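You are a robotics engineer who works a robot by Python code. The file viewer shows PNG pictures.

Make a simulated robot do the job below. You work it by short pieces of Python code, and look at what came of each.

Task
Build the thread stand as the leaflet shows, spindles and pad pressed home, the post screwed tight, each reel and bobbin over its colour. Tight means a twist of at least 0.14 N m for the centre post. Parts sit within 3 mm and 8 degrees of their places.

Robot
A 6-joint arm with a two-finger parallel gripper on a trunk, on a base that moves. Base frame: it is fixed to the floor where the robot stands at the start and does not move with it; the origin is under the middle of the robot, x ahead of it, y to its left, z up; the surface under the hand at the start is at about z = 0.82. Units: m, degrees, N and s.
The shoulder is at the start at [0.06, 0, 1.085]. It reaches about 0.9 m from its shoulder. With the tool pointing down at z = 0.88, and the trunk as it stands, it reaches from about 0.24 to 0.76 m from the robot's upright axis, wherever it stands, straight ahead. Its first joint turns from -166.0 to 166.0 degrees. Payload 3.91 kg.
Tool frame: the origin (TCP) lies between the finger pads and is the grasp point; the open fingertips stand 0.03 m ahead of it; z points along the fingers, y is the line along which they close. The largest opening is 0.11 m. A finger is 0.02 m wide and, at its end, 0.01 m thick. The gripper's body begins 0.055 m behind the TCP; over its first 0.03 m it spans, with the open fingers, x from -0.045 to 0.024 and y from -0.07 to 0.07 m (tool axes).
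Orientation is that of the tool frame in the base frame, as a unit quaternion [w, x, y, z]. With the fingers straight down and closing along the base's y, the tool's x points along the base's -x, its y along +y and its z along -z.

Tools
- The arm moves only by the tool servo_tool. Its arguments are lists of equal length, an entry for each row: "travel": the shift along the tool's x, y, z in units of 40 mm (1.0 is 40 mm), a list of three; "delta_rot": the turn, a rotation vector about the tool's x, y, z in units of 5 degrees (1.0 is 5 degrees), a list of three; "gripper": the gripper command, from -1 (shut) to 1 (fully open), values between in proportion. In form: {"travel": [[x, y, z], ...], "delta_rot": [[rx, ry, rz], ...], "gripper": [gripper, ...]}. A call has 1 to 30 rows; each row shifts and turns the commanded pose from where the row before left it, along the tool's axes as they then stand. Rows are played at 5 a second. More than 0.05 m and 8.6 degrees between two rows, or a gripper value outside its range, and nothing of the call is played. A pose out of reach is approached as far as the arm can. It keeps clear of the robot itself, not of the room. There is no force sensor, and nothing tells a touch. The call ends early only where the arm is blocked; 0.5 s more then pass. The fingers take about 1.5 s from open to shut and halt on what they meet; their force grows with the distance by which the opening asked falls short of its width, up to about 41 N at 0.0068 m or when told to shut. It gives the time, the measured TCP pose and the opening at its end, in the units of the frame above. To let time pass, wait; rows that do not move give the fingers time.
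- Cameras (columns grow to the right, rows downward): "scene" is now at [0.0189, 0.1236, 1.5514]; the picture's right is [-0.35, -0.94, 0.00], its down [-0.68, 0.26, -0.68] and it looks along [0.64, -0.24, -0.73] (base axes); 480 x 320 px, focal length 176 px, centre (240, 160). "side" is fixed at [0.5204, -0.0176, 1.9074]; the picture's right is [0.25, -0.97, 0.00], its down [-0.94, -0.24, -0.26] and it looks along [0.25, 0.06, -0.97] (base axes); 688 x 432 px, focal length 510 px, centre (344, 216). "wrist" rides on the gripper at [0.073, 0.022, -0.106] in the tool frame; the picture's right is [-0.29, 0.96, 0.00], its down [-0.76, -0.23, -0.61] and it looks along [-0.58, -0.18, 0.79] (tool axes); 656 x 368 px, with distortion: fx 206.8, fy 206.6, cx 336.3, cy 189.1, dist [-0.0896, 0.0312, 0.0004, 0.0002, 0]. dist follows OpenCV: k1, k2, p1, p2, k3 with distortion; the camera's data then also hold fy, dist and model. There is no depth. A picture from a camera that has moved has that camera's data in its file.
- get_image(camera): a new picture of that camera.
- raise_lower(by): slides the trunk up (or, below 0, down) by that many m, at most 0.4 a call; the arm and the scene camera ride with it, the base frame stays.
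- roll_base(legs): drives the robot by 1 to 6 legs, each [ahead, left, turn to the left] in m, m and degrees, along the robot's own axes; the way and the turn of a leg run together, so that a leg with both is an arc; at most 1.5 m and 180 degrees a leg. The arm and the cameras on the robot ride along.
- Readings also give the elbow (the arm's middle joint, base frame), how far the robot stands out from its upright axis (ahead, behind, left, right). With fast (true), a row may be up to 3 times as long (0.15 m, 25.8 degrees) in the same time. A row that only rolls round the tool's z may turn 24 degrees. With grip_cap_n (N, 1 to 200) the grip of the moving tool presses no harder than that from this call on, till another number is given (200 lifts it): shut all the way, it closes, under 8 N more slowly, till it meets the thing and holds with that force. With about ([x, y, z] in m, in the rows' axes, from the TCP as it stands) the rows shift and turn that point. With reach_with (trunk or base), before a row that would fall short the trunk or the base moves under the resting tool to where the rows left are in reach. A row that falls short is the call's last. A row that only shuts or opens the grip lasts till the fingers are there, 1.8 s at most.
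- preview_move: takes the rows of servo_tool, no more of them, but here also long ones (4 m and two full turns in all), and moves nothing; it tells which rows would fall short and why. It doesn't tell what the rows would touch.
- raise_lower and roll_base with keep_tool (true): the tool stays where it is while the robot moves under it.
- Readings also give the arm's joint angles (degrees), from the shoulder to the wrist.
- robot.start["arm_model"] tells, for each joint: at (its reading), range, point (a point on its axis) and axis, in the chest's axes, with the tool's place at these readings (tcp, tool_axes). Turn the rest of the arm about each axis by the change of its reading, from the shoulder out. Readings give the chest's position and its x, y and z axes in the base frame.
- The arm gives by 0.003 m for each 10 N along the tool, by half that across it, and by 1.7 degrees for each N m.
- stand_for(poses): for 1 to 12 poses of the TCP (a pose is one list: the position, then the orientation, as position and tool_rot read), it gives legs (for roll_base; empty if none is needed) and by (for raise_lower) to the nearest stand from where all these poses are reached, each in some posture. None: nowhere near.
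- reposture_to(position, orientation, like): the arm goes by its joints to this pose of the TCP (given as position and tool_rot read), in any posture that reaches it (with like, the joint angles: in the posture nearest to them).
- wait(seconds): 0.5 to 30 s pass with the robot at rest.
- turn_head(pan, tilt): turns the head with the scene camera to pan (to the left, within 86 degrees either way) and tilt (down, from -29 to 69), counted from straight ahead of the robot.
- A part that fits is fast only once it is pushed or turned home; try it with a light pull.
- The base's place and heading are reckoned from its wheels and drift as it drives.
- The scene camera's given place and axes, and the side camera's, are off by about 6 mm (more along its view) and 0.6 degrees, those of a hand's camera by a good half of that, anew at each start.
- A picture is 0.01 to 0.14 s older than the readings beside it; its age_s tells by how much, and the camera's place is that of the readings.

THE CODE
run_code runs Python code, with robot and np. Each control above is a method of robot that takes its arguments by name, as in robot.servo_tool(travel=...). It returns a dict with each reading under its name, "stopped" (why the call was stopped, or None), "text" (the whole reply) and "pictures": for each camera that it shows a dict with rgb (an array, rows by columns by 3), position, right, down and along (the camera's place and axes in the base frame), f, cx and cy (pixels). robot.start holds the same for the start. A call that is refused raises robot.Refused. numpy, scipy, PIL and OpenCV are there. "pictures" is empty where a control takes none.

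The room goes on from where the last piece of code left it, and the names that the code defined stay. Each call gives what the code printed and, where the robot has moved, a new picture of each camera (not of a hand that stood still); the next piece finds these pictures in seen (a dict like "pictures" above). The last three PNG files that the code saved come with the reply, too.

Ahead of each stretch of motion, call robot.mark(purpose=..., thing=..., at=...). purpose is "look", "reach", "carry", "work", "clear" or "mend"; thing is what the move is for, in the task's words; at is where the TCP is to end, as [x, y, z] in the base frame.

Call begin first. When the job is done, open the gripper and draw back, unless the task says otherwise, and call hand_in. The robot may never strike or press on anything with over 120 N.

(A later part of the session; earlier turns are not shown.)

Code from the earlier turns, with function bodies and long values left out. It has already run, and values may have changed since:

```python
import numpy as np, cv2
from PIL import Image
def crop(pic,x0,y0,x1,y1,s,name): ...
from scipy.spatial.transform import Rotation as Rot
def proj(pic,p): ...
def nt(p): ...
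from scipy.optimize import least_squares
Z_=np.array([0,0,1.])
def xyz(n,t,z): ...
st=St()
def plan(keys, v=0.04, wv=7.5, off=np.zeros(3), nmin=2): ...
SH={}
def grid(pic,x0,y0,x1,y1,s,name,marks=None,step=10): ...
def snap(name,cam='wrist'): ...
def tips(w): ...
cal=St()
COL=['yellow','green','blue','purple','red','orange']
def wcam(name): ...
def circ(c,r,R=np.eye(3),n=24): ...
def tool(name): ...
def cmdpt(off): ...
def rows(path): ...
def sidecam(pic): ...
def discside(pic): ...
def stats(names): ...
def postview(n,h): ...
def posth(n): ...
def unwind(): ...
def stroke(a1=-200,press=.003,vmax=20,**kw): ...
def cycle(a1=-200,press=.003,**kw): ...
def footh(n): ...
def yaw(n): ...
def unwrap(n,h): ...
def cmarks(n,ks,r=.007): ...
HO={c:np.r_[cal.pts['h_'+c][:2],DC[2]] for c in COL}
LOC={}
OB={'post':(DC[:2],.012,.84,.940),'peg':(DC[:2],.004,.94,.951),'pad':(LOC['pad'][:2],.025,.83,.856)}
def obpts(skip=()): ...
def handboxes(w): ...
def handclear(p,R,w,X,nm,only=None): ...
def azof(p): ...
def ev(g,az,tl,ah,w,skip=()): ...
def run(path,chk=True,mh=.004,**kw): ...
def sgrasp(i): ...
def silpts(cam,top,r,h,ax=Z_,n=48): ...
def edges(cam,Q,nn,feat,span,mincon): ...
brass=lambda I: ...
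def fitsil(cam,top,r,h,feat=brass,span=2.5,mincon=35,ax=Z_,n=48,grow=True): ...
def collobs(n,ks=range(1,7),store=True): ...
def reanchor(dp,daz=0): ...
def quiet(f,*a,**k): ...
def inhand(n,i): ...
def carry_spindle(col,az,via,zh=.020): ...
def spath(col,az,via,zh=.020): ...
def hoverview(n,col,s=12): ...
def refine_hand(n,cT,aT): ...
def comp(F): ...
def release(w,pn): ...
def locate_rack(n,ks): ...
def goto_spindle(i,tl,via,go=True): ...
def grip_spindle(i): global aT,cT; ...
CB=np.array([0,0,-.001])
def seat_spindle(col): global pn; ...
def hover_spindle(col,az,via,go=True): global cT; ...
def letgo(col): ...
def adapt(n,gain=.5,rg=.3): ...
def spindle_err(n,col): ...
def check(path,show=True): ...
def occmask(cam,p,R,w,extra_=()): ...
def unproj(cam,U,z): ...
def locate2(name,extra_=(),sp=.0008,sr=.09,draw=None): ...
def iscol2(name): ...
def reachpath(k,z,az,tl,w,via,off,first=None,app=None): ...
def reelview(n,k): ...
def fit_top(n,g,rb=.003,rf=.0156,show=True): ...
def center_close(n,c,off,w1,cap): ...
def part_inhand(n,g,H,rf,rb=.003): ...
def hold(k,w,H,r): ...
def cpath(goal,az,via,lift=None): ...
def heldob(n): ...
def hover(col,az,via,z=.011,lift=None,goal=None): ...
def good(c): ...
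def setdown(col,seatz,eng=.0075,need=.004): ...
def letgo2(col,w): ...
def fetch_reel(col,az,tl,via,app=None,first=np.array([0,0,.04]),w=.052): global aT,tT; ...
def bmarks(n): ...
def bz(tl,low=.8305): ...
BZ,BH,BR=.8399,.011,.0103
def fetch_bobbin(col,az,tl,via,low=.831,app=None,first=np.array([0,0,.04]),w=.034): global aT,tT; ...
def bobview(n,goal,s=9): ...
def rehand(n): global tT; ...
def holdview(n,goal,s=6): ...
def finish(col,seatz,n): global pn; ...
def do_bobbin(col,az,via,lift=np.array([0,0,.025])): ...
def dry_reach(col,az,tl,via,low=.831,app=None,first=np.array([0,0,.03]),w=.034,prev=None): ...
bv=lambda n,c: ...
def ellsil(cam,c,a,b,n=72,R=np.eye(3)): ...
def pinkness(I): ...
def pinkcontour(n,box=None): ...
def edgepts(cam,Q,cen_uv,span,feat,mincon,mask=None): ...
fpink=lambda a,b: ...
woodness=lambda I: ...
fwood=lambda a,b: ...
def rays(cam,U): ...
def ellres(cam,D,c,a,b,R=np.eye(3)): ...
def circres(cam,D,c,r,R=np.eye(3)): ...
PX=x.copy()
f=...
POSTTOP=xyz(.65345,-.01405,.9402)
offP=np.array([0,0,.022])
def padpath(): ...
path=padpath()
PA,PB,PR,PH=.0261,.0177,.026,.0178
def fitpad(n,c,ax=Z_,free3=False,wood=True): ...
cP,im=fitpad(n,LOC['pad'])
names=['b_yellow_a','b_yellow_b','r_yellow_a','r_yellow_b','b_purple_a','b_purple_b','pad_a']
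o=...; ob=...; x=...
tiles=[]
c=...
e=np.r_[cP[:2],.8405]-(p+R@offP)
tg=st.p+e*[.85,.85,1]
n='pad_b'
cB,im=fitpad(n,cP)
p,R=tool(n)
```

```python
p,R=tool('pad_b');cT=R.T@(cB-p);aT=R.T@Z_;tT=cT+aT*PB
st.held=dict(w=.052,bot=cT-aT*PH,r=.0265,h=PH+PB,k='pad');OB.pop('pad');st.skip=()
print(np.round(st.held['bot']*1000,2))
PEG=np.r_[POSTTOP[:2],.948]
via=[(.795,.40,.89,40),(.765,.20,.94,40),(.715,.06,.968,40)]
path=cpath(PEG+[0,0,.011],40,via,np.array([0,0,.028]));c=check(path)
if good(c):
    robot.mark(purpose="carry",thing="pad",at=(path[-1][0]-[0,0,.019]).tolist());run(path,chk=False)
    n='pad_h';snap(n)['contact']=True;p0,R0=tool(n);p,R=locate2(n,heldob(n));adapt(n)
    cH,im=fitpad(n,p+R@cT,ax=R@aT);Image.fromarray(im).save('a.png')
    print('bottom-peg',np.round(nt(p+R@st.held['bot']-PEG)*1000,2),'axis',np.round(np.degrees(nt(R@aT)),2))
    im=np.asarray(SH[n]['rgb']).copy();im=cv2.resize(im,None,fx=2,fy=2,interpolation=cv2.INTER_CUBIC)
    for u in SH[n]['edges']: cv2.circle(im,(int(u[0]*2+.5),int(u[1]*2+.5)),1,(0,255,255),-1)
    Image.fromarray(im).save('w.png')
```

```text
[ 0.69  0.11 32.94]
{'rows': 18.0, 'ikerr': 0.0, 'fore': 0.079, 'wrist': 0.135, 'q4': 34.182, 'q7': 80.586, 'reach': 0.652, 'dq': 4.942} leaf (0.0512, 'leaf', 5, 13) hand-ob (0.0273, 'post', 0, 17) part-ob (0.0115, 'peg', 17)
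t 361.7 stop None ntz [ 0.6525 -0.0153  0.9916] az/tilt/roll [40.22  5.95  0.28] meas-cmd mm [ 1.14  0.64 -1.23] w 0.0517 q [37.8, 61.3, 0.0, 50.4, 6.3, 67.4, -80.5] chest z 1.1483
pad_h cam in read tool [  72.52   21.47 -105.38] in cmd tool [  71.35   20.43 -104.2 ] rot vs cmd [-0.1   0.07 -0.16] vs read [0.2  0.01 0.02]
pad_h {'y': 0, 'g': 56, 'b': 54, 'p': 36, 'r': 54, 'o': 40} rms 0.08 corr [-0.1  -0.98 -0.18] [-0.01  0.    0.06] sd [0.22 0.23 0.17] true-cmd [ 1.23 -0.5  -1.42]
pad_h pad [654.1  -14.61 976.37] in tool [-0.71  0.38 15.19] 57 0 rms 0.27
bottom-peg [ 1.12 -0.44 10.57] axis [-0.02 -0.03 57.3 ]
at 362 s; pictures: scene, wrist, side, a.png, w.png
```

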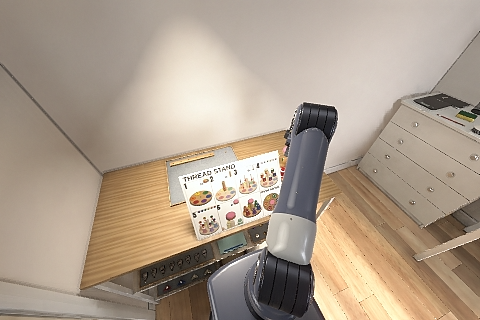

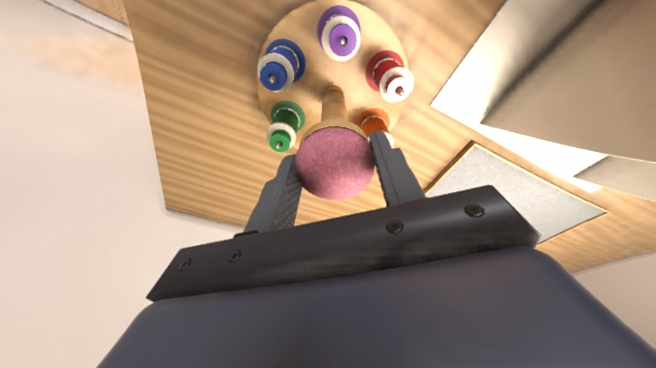

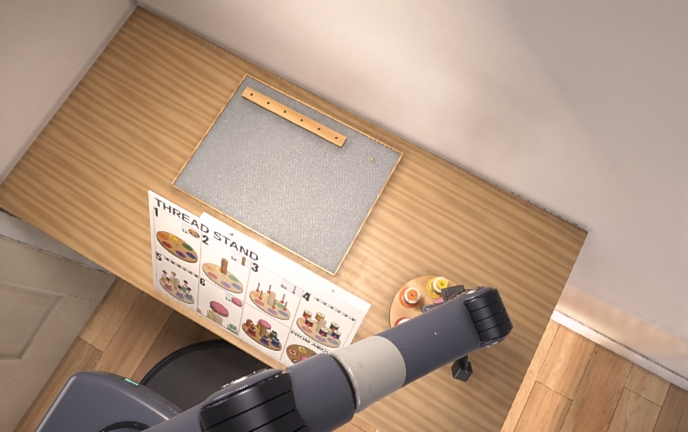

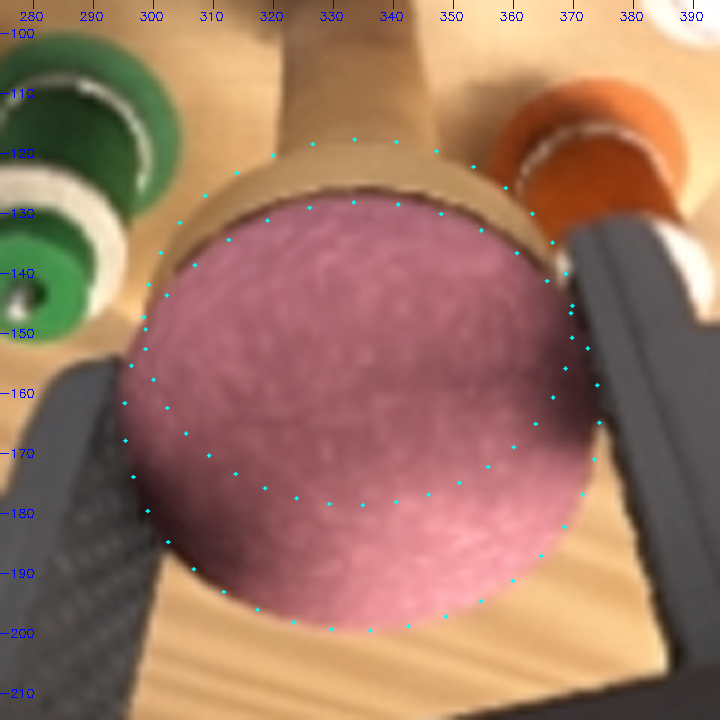

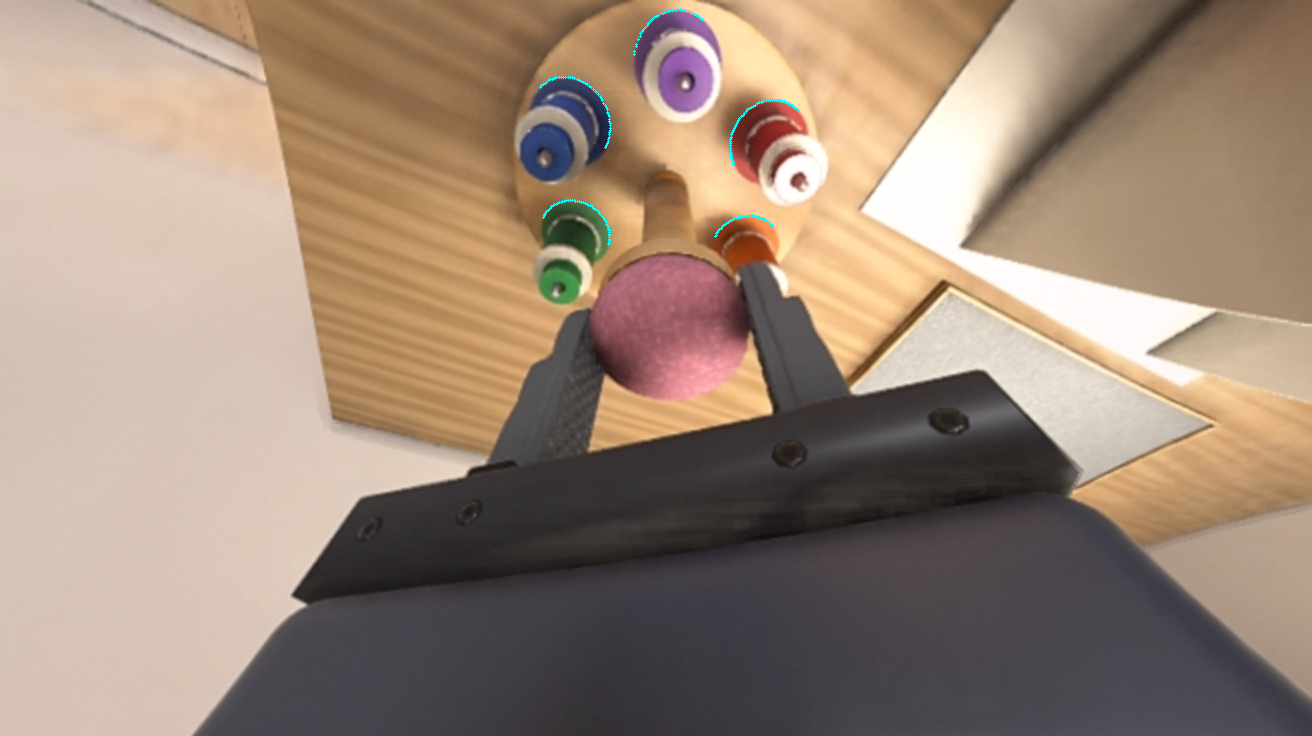

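```python
n='pad_h';p,R=tool(n);e=p+R@st.held['bot']-PEG
b=st.p-np.r_[e[:2]*.85,0];zc=(p-st.p)[2];ez=e[2]-(zc-CB[2])*.7
run(plan([(b-[0,0,ez-.004],st.az,st.tilt,0),(b-[0,0,ez+.0045],st.az,st.tilt,0)],v=.005),chk=False)
def padlook(n):
    snap(n)['contact']=True;p,R=locate2(n,heldob(n));c,im=fitpad(n,p+R@cT,ax=R@aT)
    print('  bottom - post top',np.round(nt(p+R@st.held['bot']-POSTTOP)*1000,2),'axis',np.round(np.degrees(nt(R@aT))[:2],2),'true-cmd',np.round(nt(p-st.p)*1000,2))
    return p,R,im
p,R,im=padlook('pad_e');Image.fromarray(im).save('a.png')
```

```text
t 363.2 stop None ntz [ 0.6508 -0.0163  0.9763] az/tilt/roll [40.22  5.95  0.28] meas-cmd mm [-0.31 -0.57 -1.13] w 0.0517 q [37.9, 62.4, 0.0, 51.2, 6.4, 65.5, -80.9] chest z 1.1482
pad_e cam in read tool [  73.29   22.49 -105.05] in cmd tool [  73.95   21.57 -104.17] rot vs cmd [-0.21 -0.01 -0.08] vs read [ 0.09 -0.06  0.03]
pad_e {'y': 0, 'g': 50, 'b': 55, 'p': 43, 'r': 57, 'o': 39} rms 0.09 corr [ 0.18 -0.19 -0.4 ] [ 0.01 -0.01  0.07] sd [0.2  0.2  0.17] true-cmd [-0.35 -0.72 -1.66]
pad_e pad [652.15 -14.68 960.75] in tool [-0.69  0.41 15.18] 58 0 rms 0.25
  bottom - post top [-0.8  -0.49  2.75] axis [-0.02 -0.12] true-cmd [-0.35 -0.72 -1.66]
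at 363 s; pictures: scene, wrist, side, a.png
```

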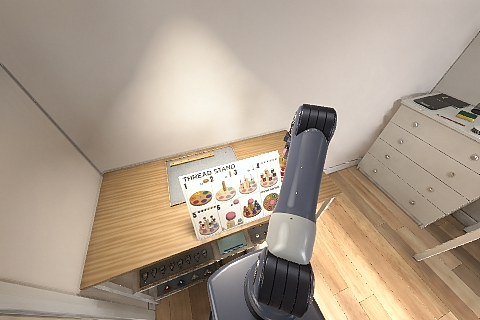

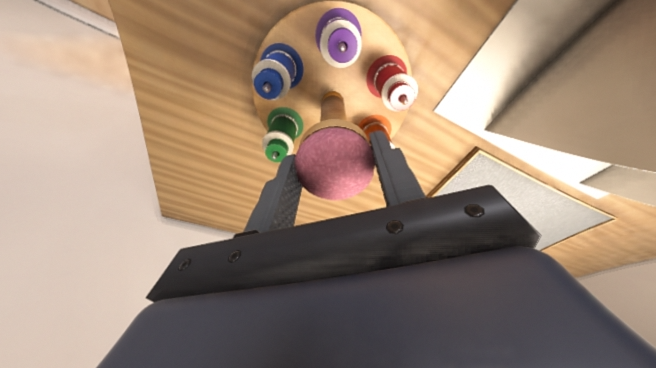

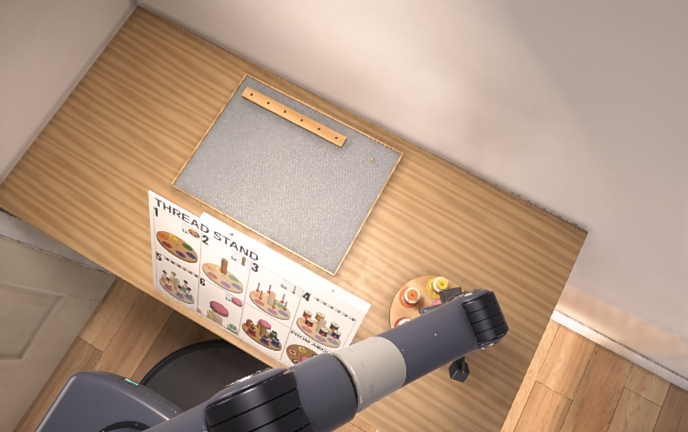

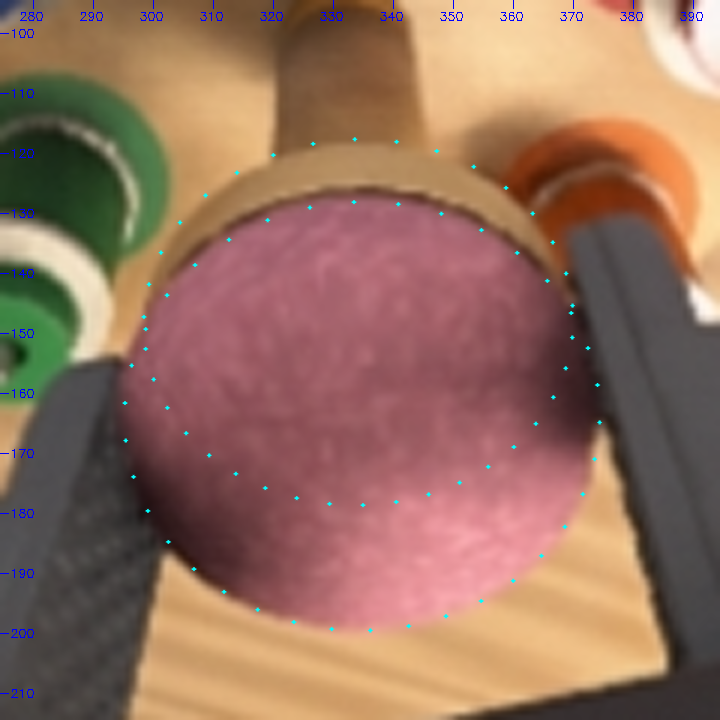

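```python
e=p+R@st.held['bot']-POSTTOP
neutral=st.p-np.r_[e[:2]*.7,e[2]+.0004];tgt=neutral+comp(np.array([0,0,-25.]))
robot.mark(purpose="work",thing="pad",at=(neutral+CB).tolist())
p0=st.p.copy();lat=np.r_[neutral[:2],p0[2]]
rowsP=[(lat+(neutral-lat)*.5,st.az,st.tilt,0)]+[(neutral+(tgt-neutral)*u,st.az,st.tilt,0) for u in(0,.25,.5,.75,.92,1,1)]
run(rowsP,chk=False)
p1,R1,im=padlook('pad_p');Image.fromarray(im).save('a.png')
print('force est N',np.round((p1-st.p-CB)[2]/.0003,1))
```

```text
t 364.9 stop None ntz [ 0.6513 -0.0162  0.9738] az/tilt/roll [40.2   5.87 -0.05] meas-cmd mm [-0.59 -1.01  6.98] w 0.0517 q [37.9, 62.7, 0.0, 51.2, 6.5, 65.0, -80.9] chest z 1.1483
pad_p cam in read tool [  72.4    21.6  -104.47] in cmd tool [  72.58   21.11 -111.67] rot vs cmd [ 0.14 -0.02 -0.03] vs read [ 0.1  -0.15  0.09]
pad_p {'y': 0, 'g': 48, 'b': 54, 'p': 40, 'r': 57, 'o': 39} rms 0.09 corr [-0.6   0.38  0.06] [0.04 0.   0.08] sd [0.2  0.22 0.16] true-cmd [-0.92 -0.62  6.79]
pad_p pad [652.48 -14.05 958.59] in tool [-0.69  0.42 15.18] 58 0 rms 0.27
  bottom - post top [-0.41  0.06  0.59] axis [-0.2   0.13] true-cmd [-0.92 -0.62  6.79]
force est N 26.0
at 365 s; pictures: scene, wrist, side, a.png
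```

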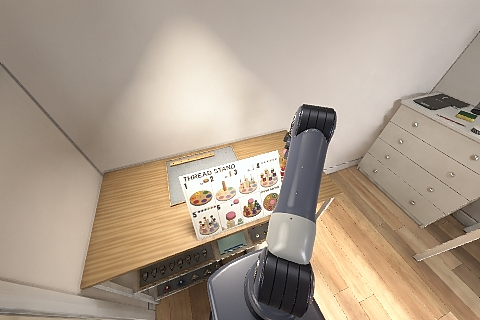

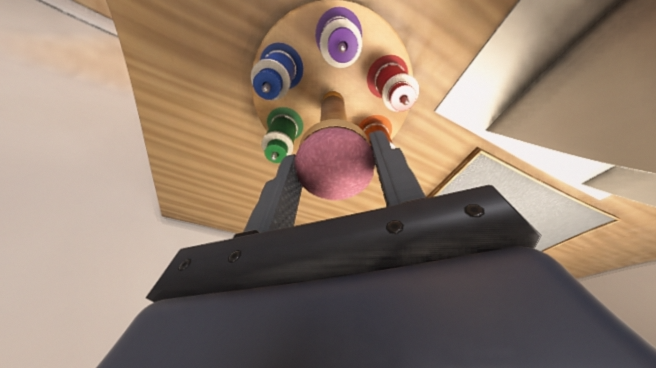

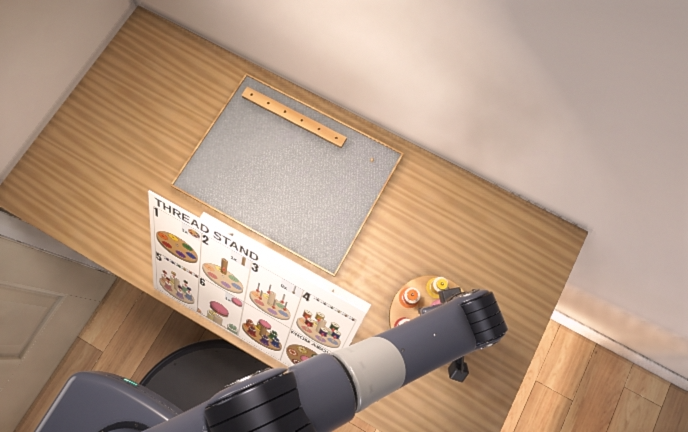

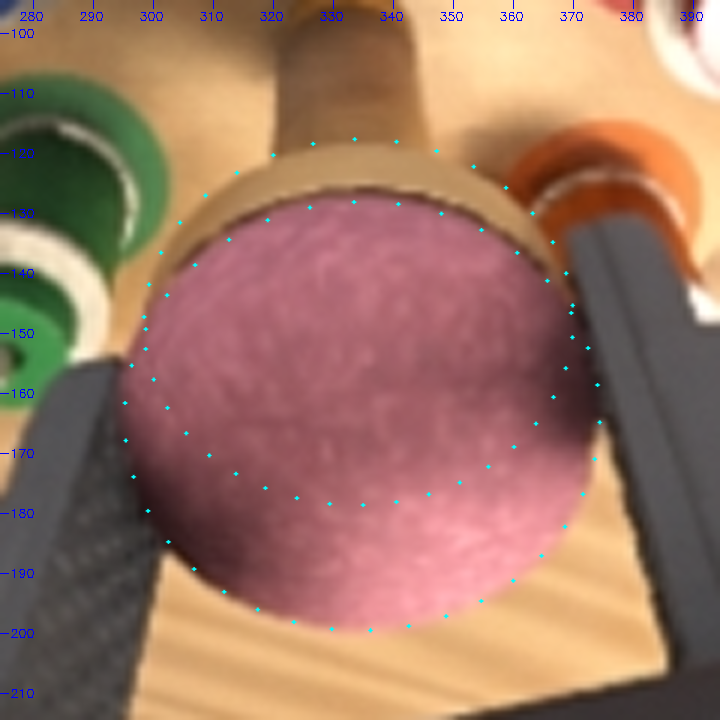

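```python
neutral=np.r_[neutral[:2],(p1-CB)[2]];up=neutral+comp(np.array([0,0,7.]));p0=st.p.copy()
run([(p0+(neutral-p0)*.4,st.az,st.tilt,0),(p0+(neutral-p0)*.85,st.az,st.tilt,0),(neutral+(up-neutral)*.5,st.az,st.tilt,0),(up,st.az,st.tilt,0),(up,st.az,st.tilt,0)],chk=False)
p2,R2,im=padlook('pad_u');Image.fromarray(im).save('a.png')
print('rise mm',np.round((p2-p1)[2]*1000,2),'force est N',np.round((p2-st.p-CB)[2]/.0003,1))
```

```text
t 366.0 stop None ntz [ 0.6516 -0.0161  0.9738] az/tilt/roll [40.2   5.9   0.06] meas-cmd mm [ 0.09 -0.61 -2.9 ] w 0.0517 q [37.8, 62.5, 0.0, 51.4, 6.3, 65.1, -80.8] chest z 1.147
pad_u cam in read tool [  72.76   22.95 -106.01] in cmd tool [  73.24   22.14 -103.32] rot vs cmd [-0.12  0.11 -0.15] vs read [-0.04  0.   -0.03]
pad_u {'y': 0, 'g': 51, 'b': 55, 'p': 41, 'r': 55, 'o': 38} rms 0.09 corr [-0.18 -0.14 -0.29] [ 0.02 -0.    0.02] sd [0.2  0.2  0.16] true-cmd [-0.39 -0.45 -3.04]
pad_u pad [652.65 -14.19 958.64] in tool [-0.73  0.36 15.19] 58 0 rms 0.24
  bottom - post top [-0.35 -0.04  0.64] axis [-0.05  0.04] true-cmd [-0.39 -0.45 -3.04]
rise mm 0.05 force est N -6.8
at 366 s; pictures: scene, wrist, side, a.png
```

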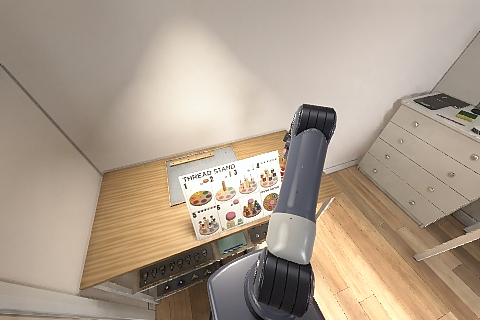

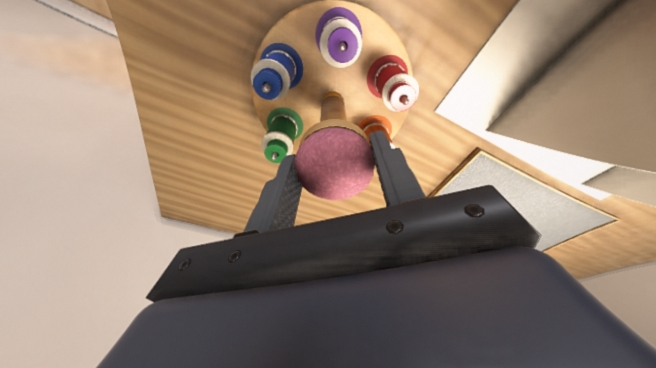

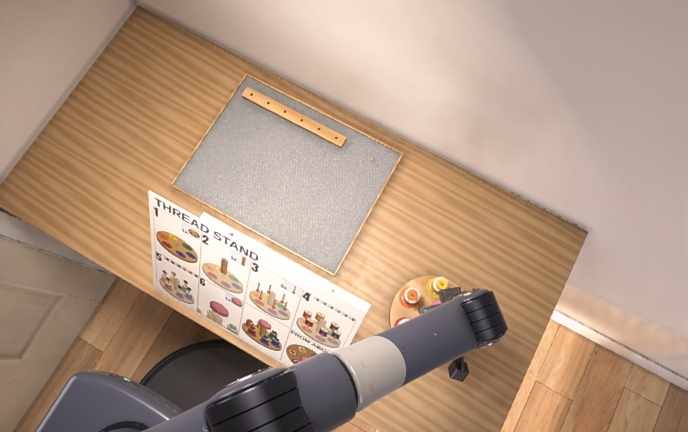

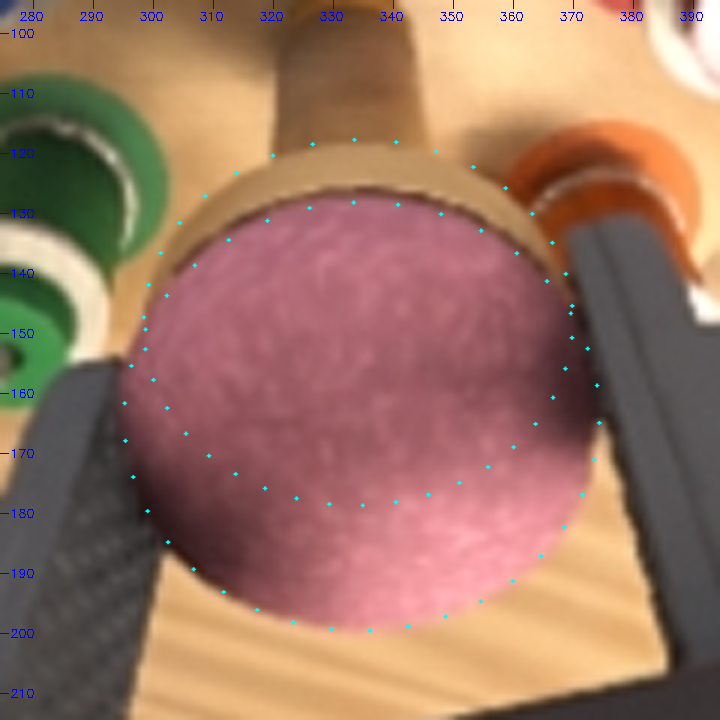

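```python
OB['pad']=(POSTTOP[:2],.0265,.940,.976)
sv=dict(vars(st));st.held=None;st.p=neutral.copy();st.w=.072;st.skip=()
offT=np.array([0,0,.03]);g0=cmdpt(offT)
ret=plan([(g0+[0,0,.045],st.az,st.tilt,.08),(xyz(.69,.04,1.015),st.az,st.tilt,.10),(xyz(.74,.15,1.02),st.az,st.tilt,.11)],off=offT,wv=8);c=check(ret)
vars(st).update(sv)
assert good(c)
robot.mark(purpose="clear",thing="pad",at=ret[-1][0].tolist())
run([(neutral,st.az,st.tilt,0),(neutral,st.az,st.tilt,.072)],chk=False);st.held=None
run(ret,chk=False)
snap('fin');p,R=locate2('fin')
s=robot.get_image(camera='side')['pictures']['side'];crop(s,370,255,500,380,8,'side.png')
Image.fromarray(SH['fin']['rgb']).resize((1312,736),Image.BICUBIC).save('w.png')
```

```text
{'rows': 9.0, 'ikerr': 0.0, 'fore': 0.159, 'wrist': 0.138, 'q4': 49.442, 'q7': 80.482, 'reach': 0.611, 'dq': 3.519} leaf (0.0533, 'leaf', 4, 4) hand-ob (0.0106, 'pad', 0, 0) part-ob (9,)
t 366.9 stop None ntz [ 0.6518 -0.0165  0.9746] az/tilt/roll [40.07  6.03  0.15] meas-cmd mm [ 0.2  -1.05 -0.02] w 0.0718 q [37.9, 62.6, 0.0, 51.1, 6.4, 65.3, -80.5] chest z 1.1472
t 369.6 stop None ntz [0.7388 0.1489 1.0482] az/tilt/roll [39.84  5.76 -0.01] meas-cmd mm [ 1.17  0.91 -1.64] w 0.11 q [20.2, 56.1, 0.0, 49.9, 5.3, 71.1, -61.8] chest z 1.1459
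fin cam in read tool [  73.56   21.45 -104.81] in cmd tool [  71.72   21.75 -103.33] rot vs cmd [0.07 0.11 0.19] vs read [ 0.04 -0.13 -0.04]
fin {'y': 15, 'g': 0, 'b': 0, 'p': 0, 'r': 0, 'o': 0} rms 0.10 corr [-0.41 -1.04  0.14] [-0.03  0.03 -0.01] sd [0.43 0.49 0.8 ] true-cmd [ 0.33 -0.57 -1.41]
at 370 s; pictures: scene, wrist, side, side.png, w.png
```

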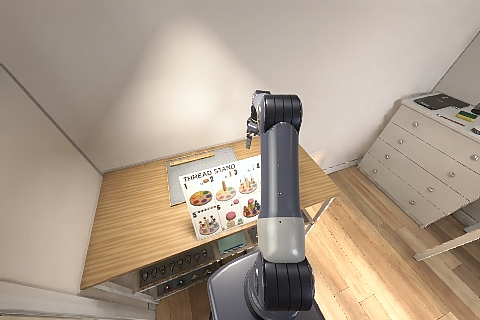

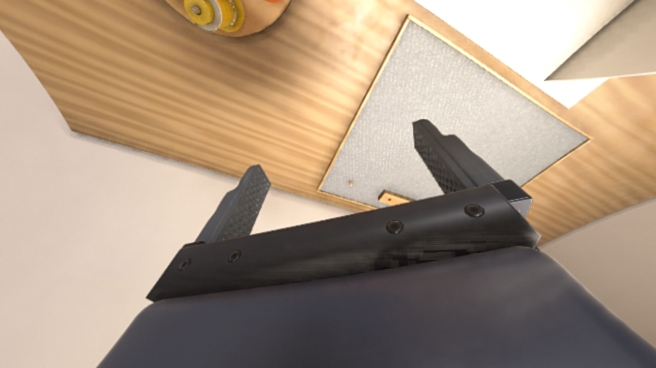

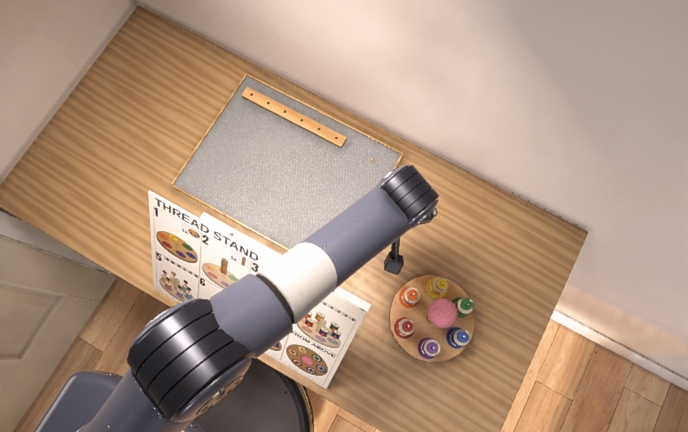

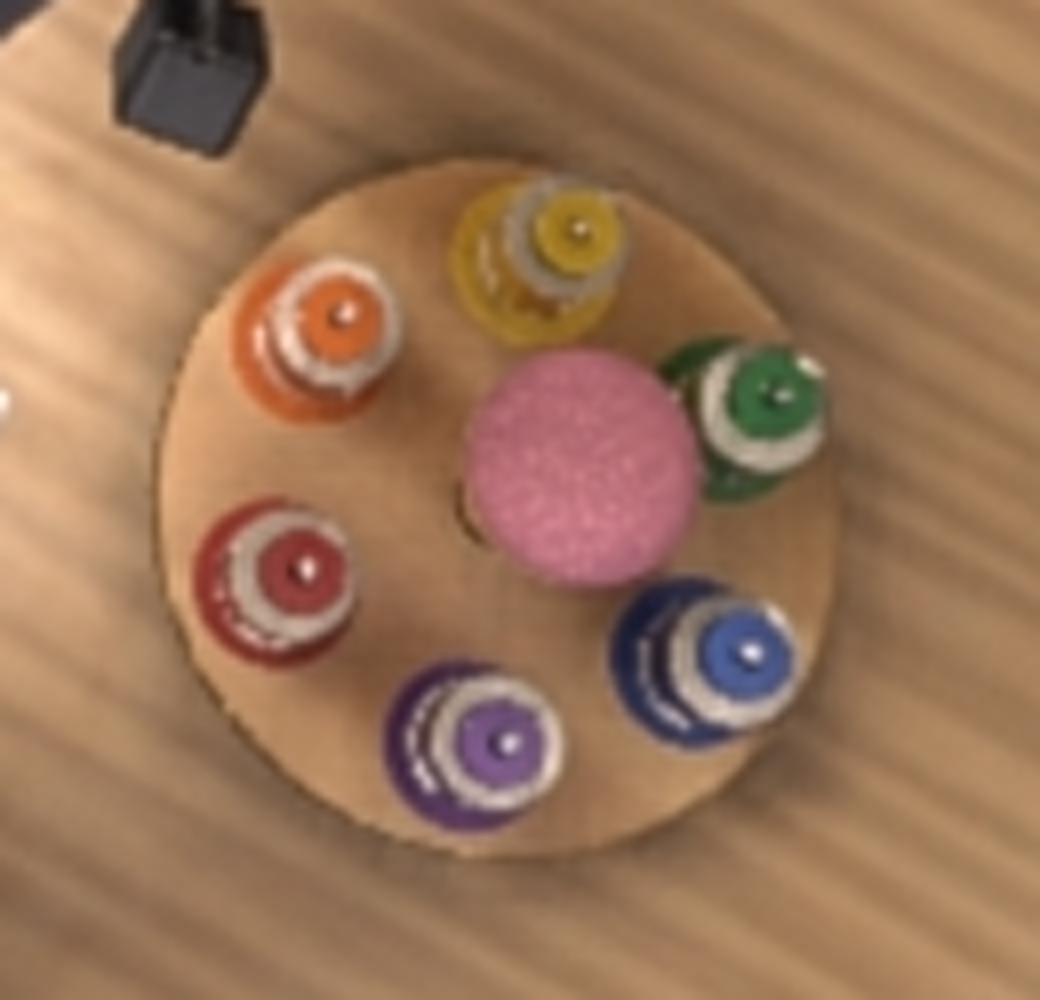

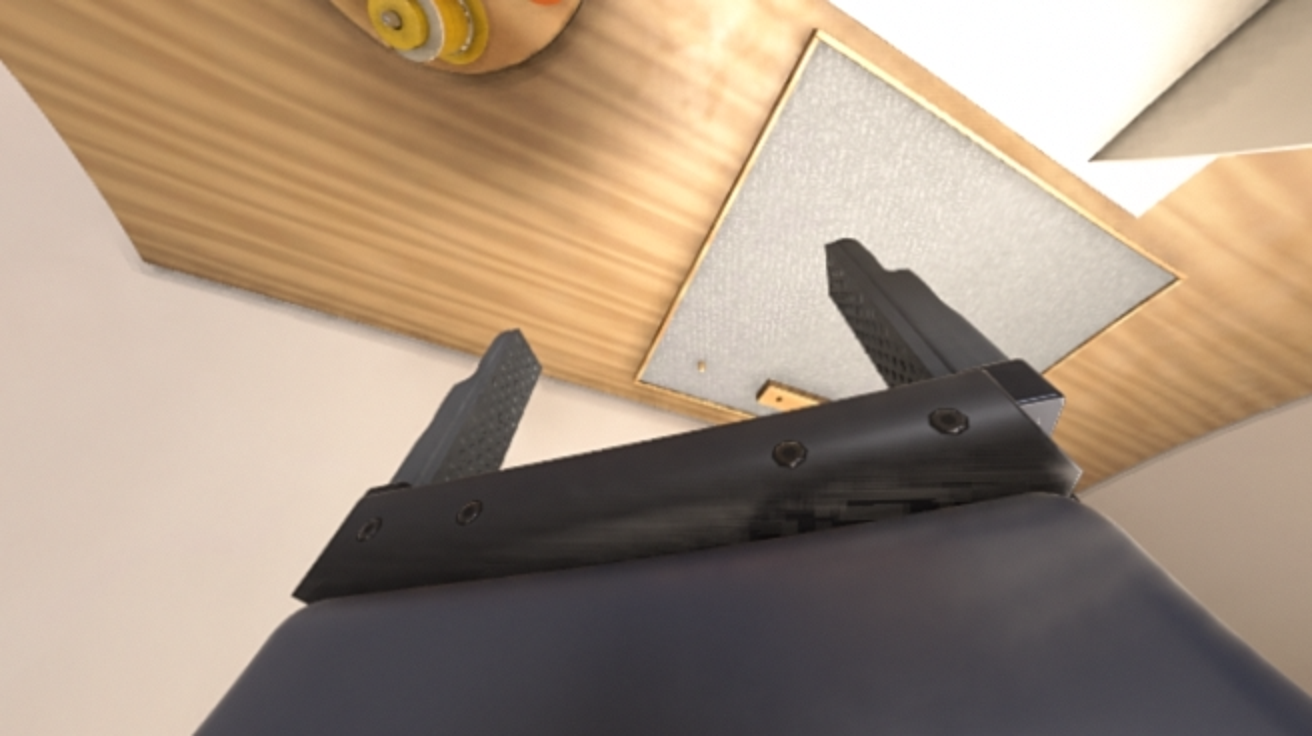

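```python
S=dict(cal.S);S['rgb']=s['rgb']
M=np.vstack([circ(np.r_[HO[c][:2],.9015],BR,n=10) for c in COL]+[ellsil(S,POSTTOP+[0,0,PH],PA,PB,24)])
a=grid(S,380,265,490,370,7,None,proj(S,M))
cam=wcam('pad_u');M2=np.vstack([np.vstack([circ(np.r_[HO[c][:2],.9015],BR,n=14),circ(np.r_[HO[c][:2],.8903],.0156,n=18)]) for c in COL])
b_=grid(cam,240,0,430,175,5,None,proj(cam,M2))
Image.fromarray(a).save('a.png');Image.fromarray(b_).save('b.png')
s0=np.asarray(robot.start['pictures']['side']['rgb']);s1=np.asarray(s['rgb'])
Image.fromarray(np.hstack([s0,s1])).save('c.png')
```

```text
at 370 s; pictures: a.png, b.png, c.png
```

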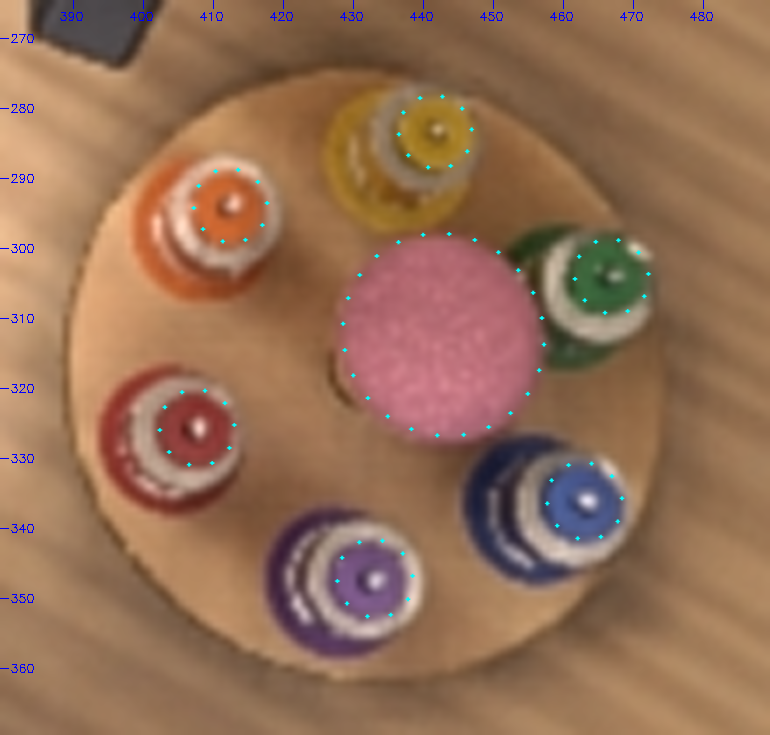

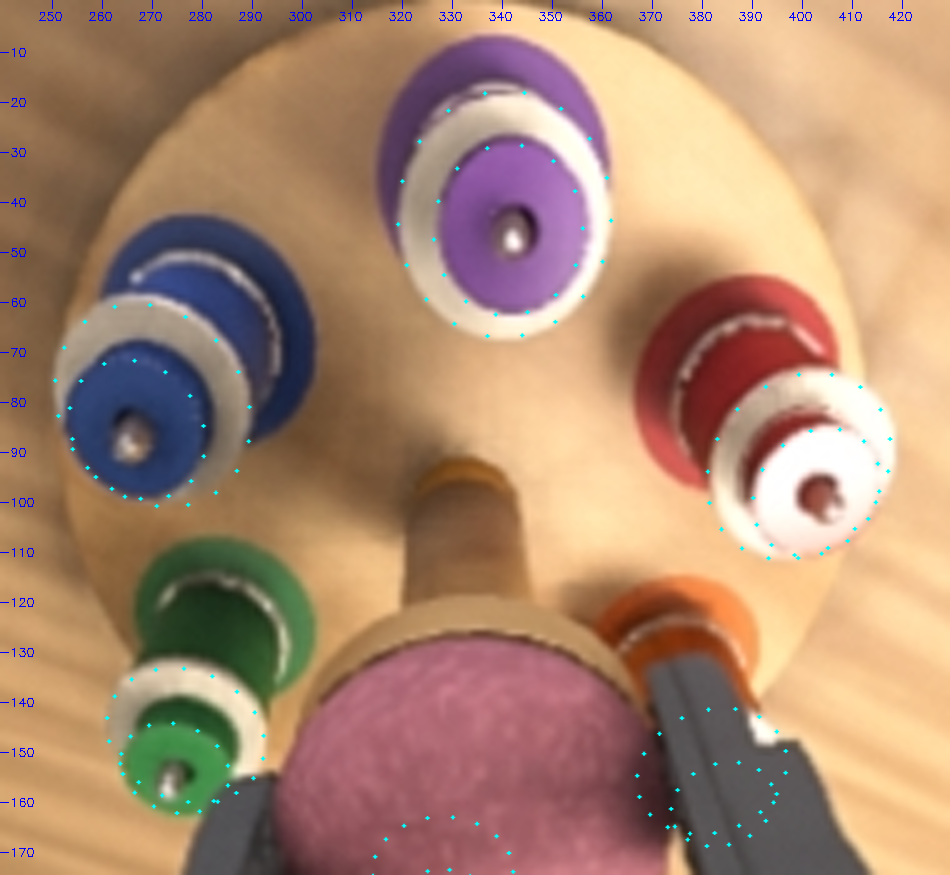

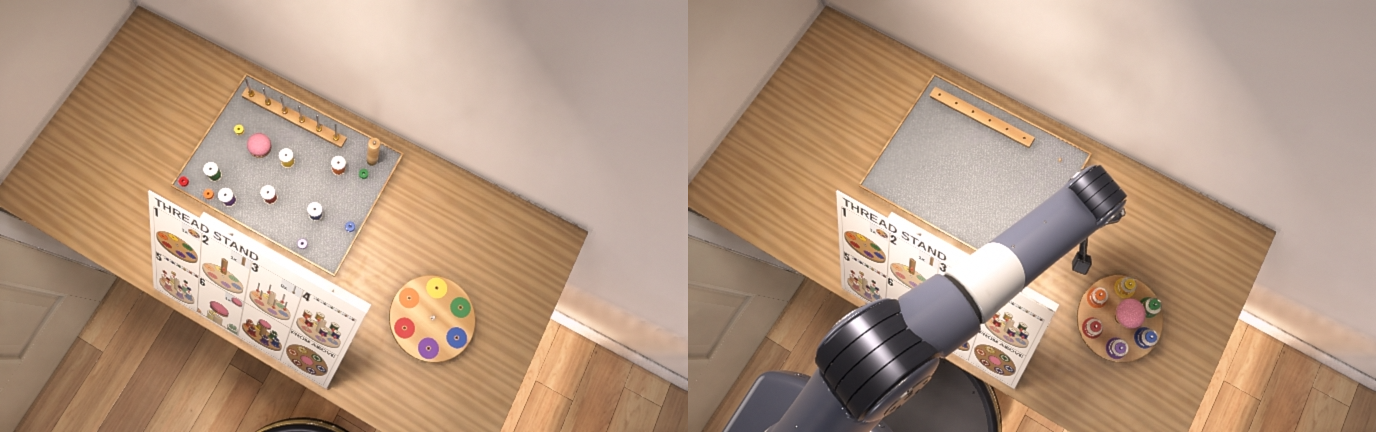

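Request:
hand_in()

```text
Handed in.
```

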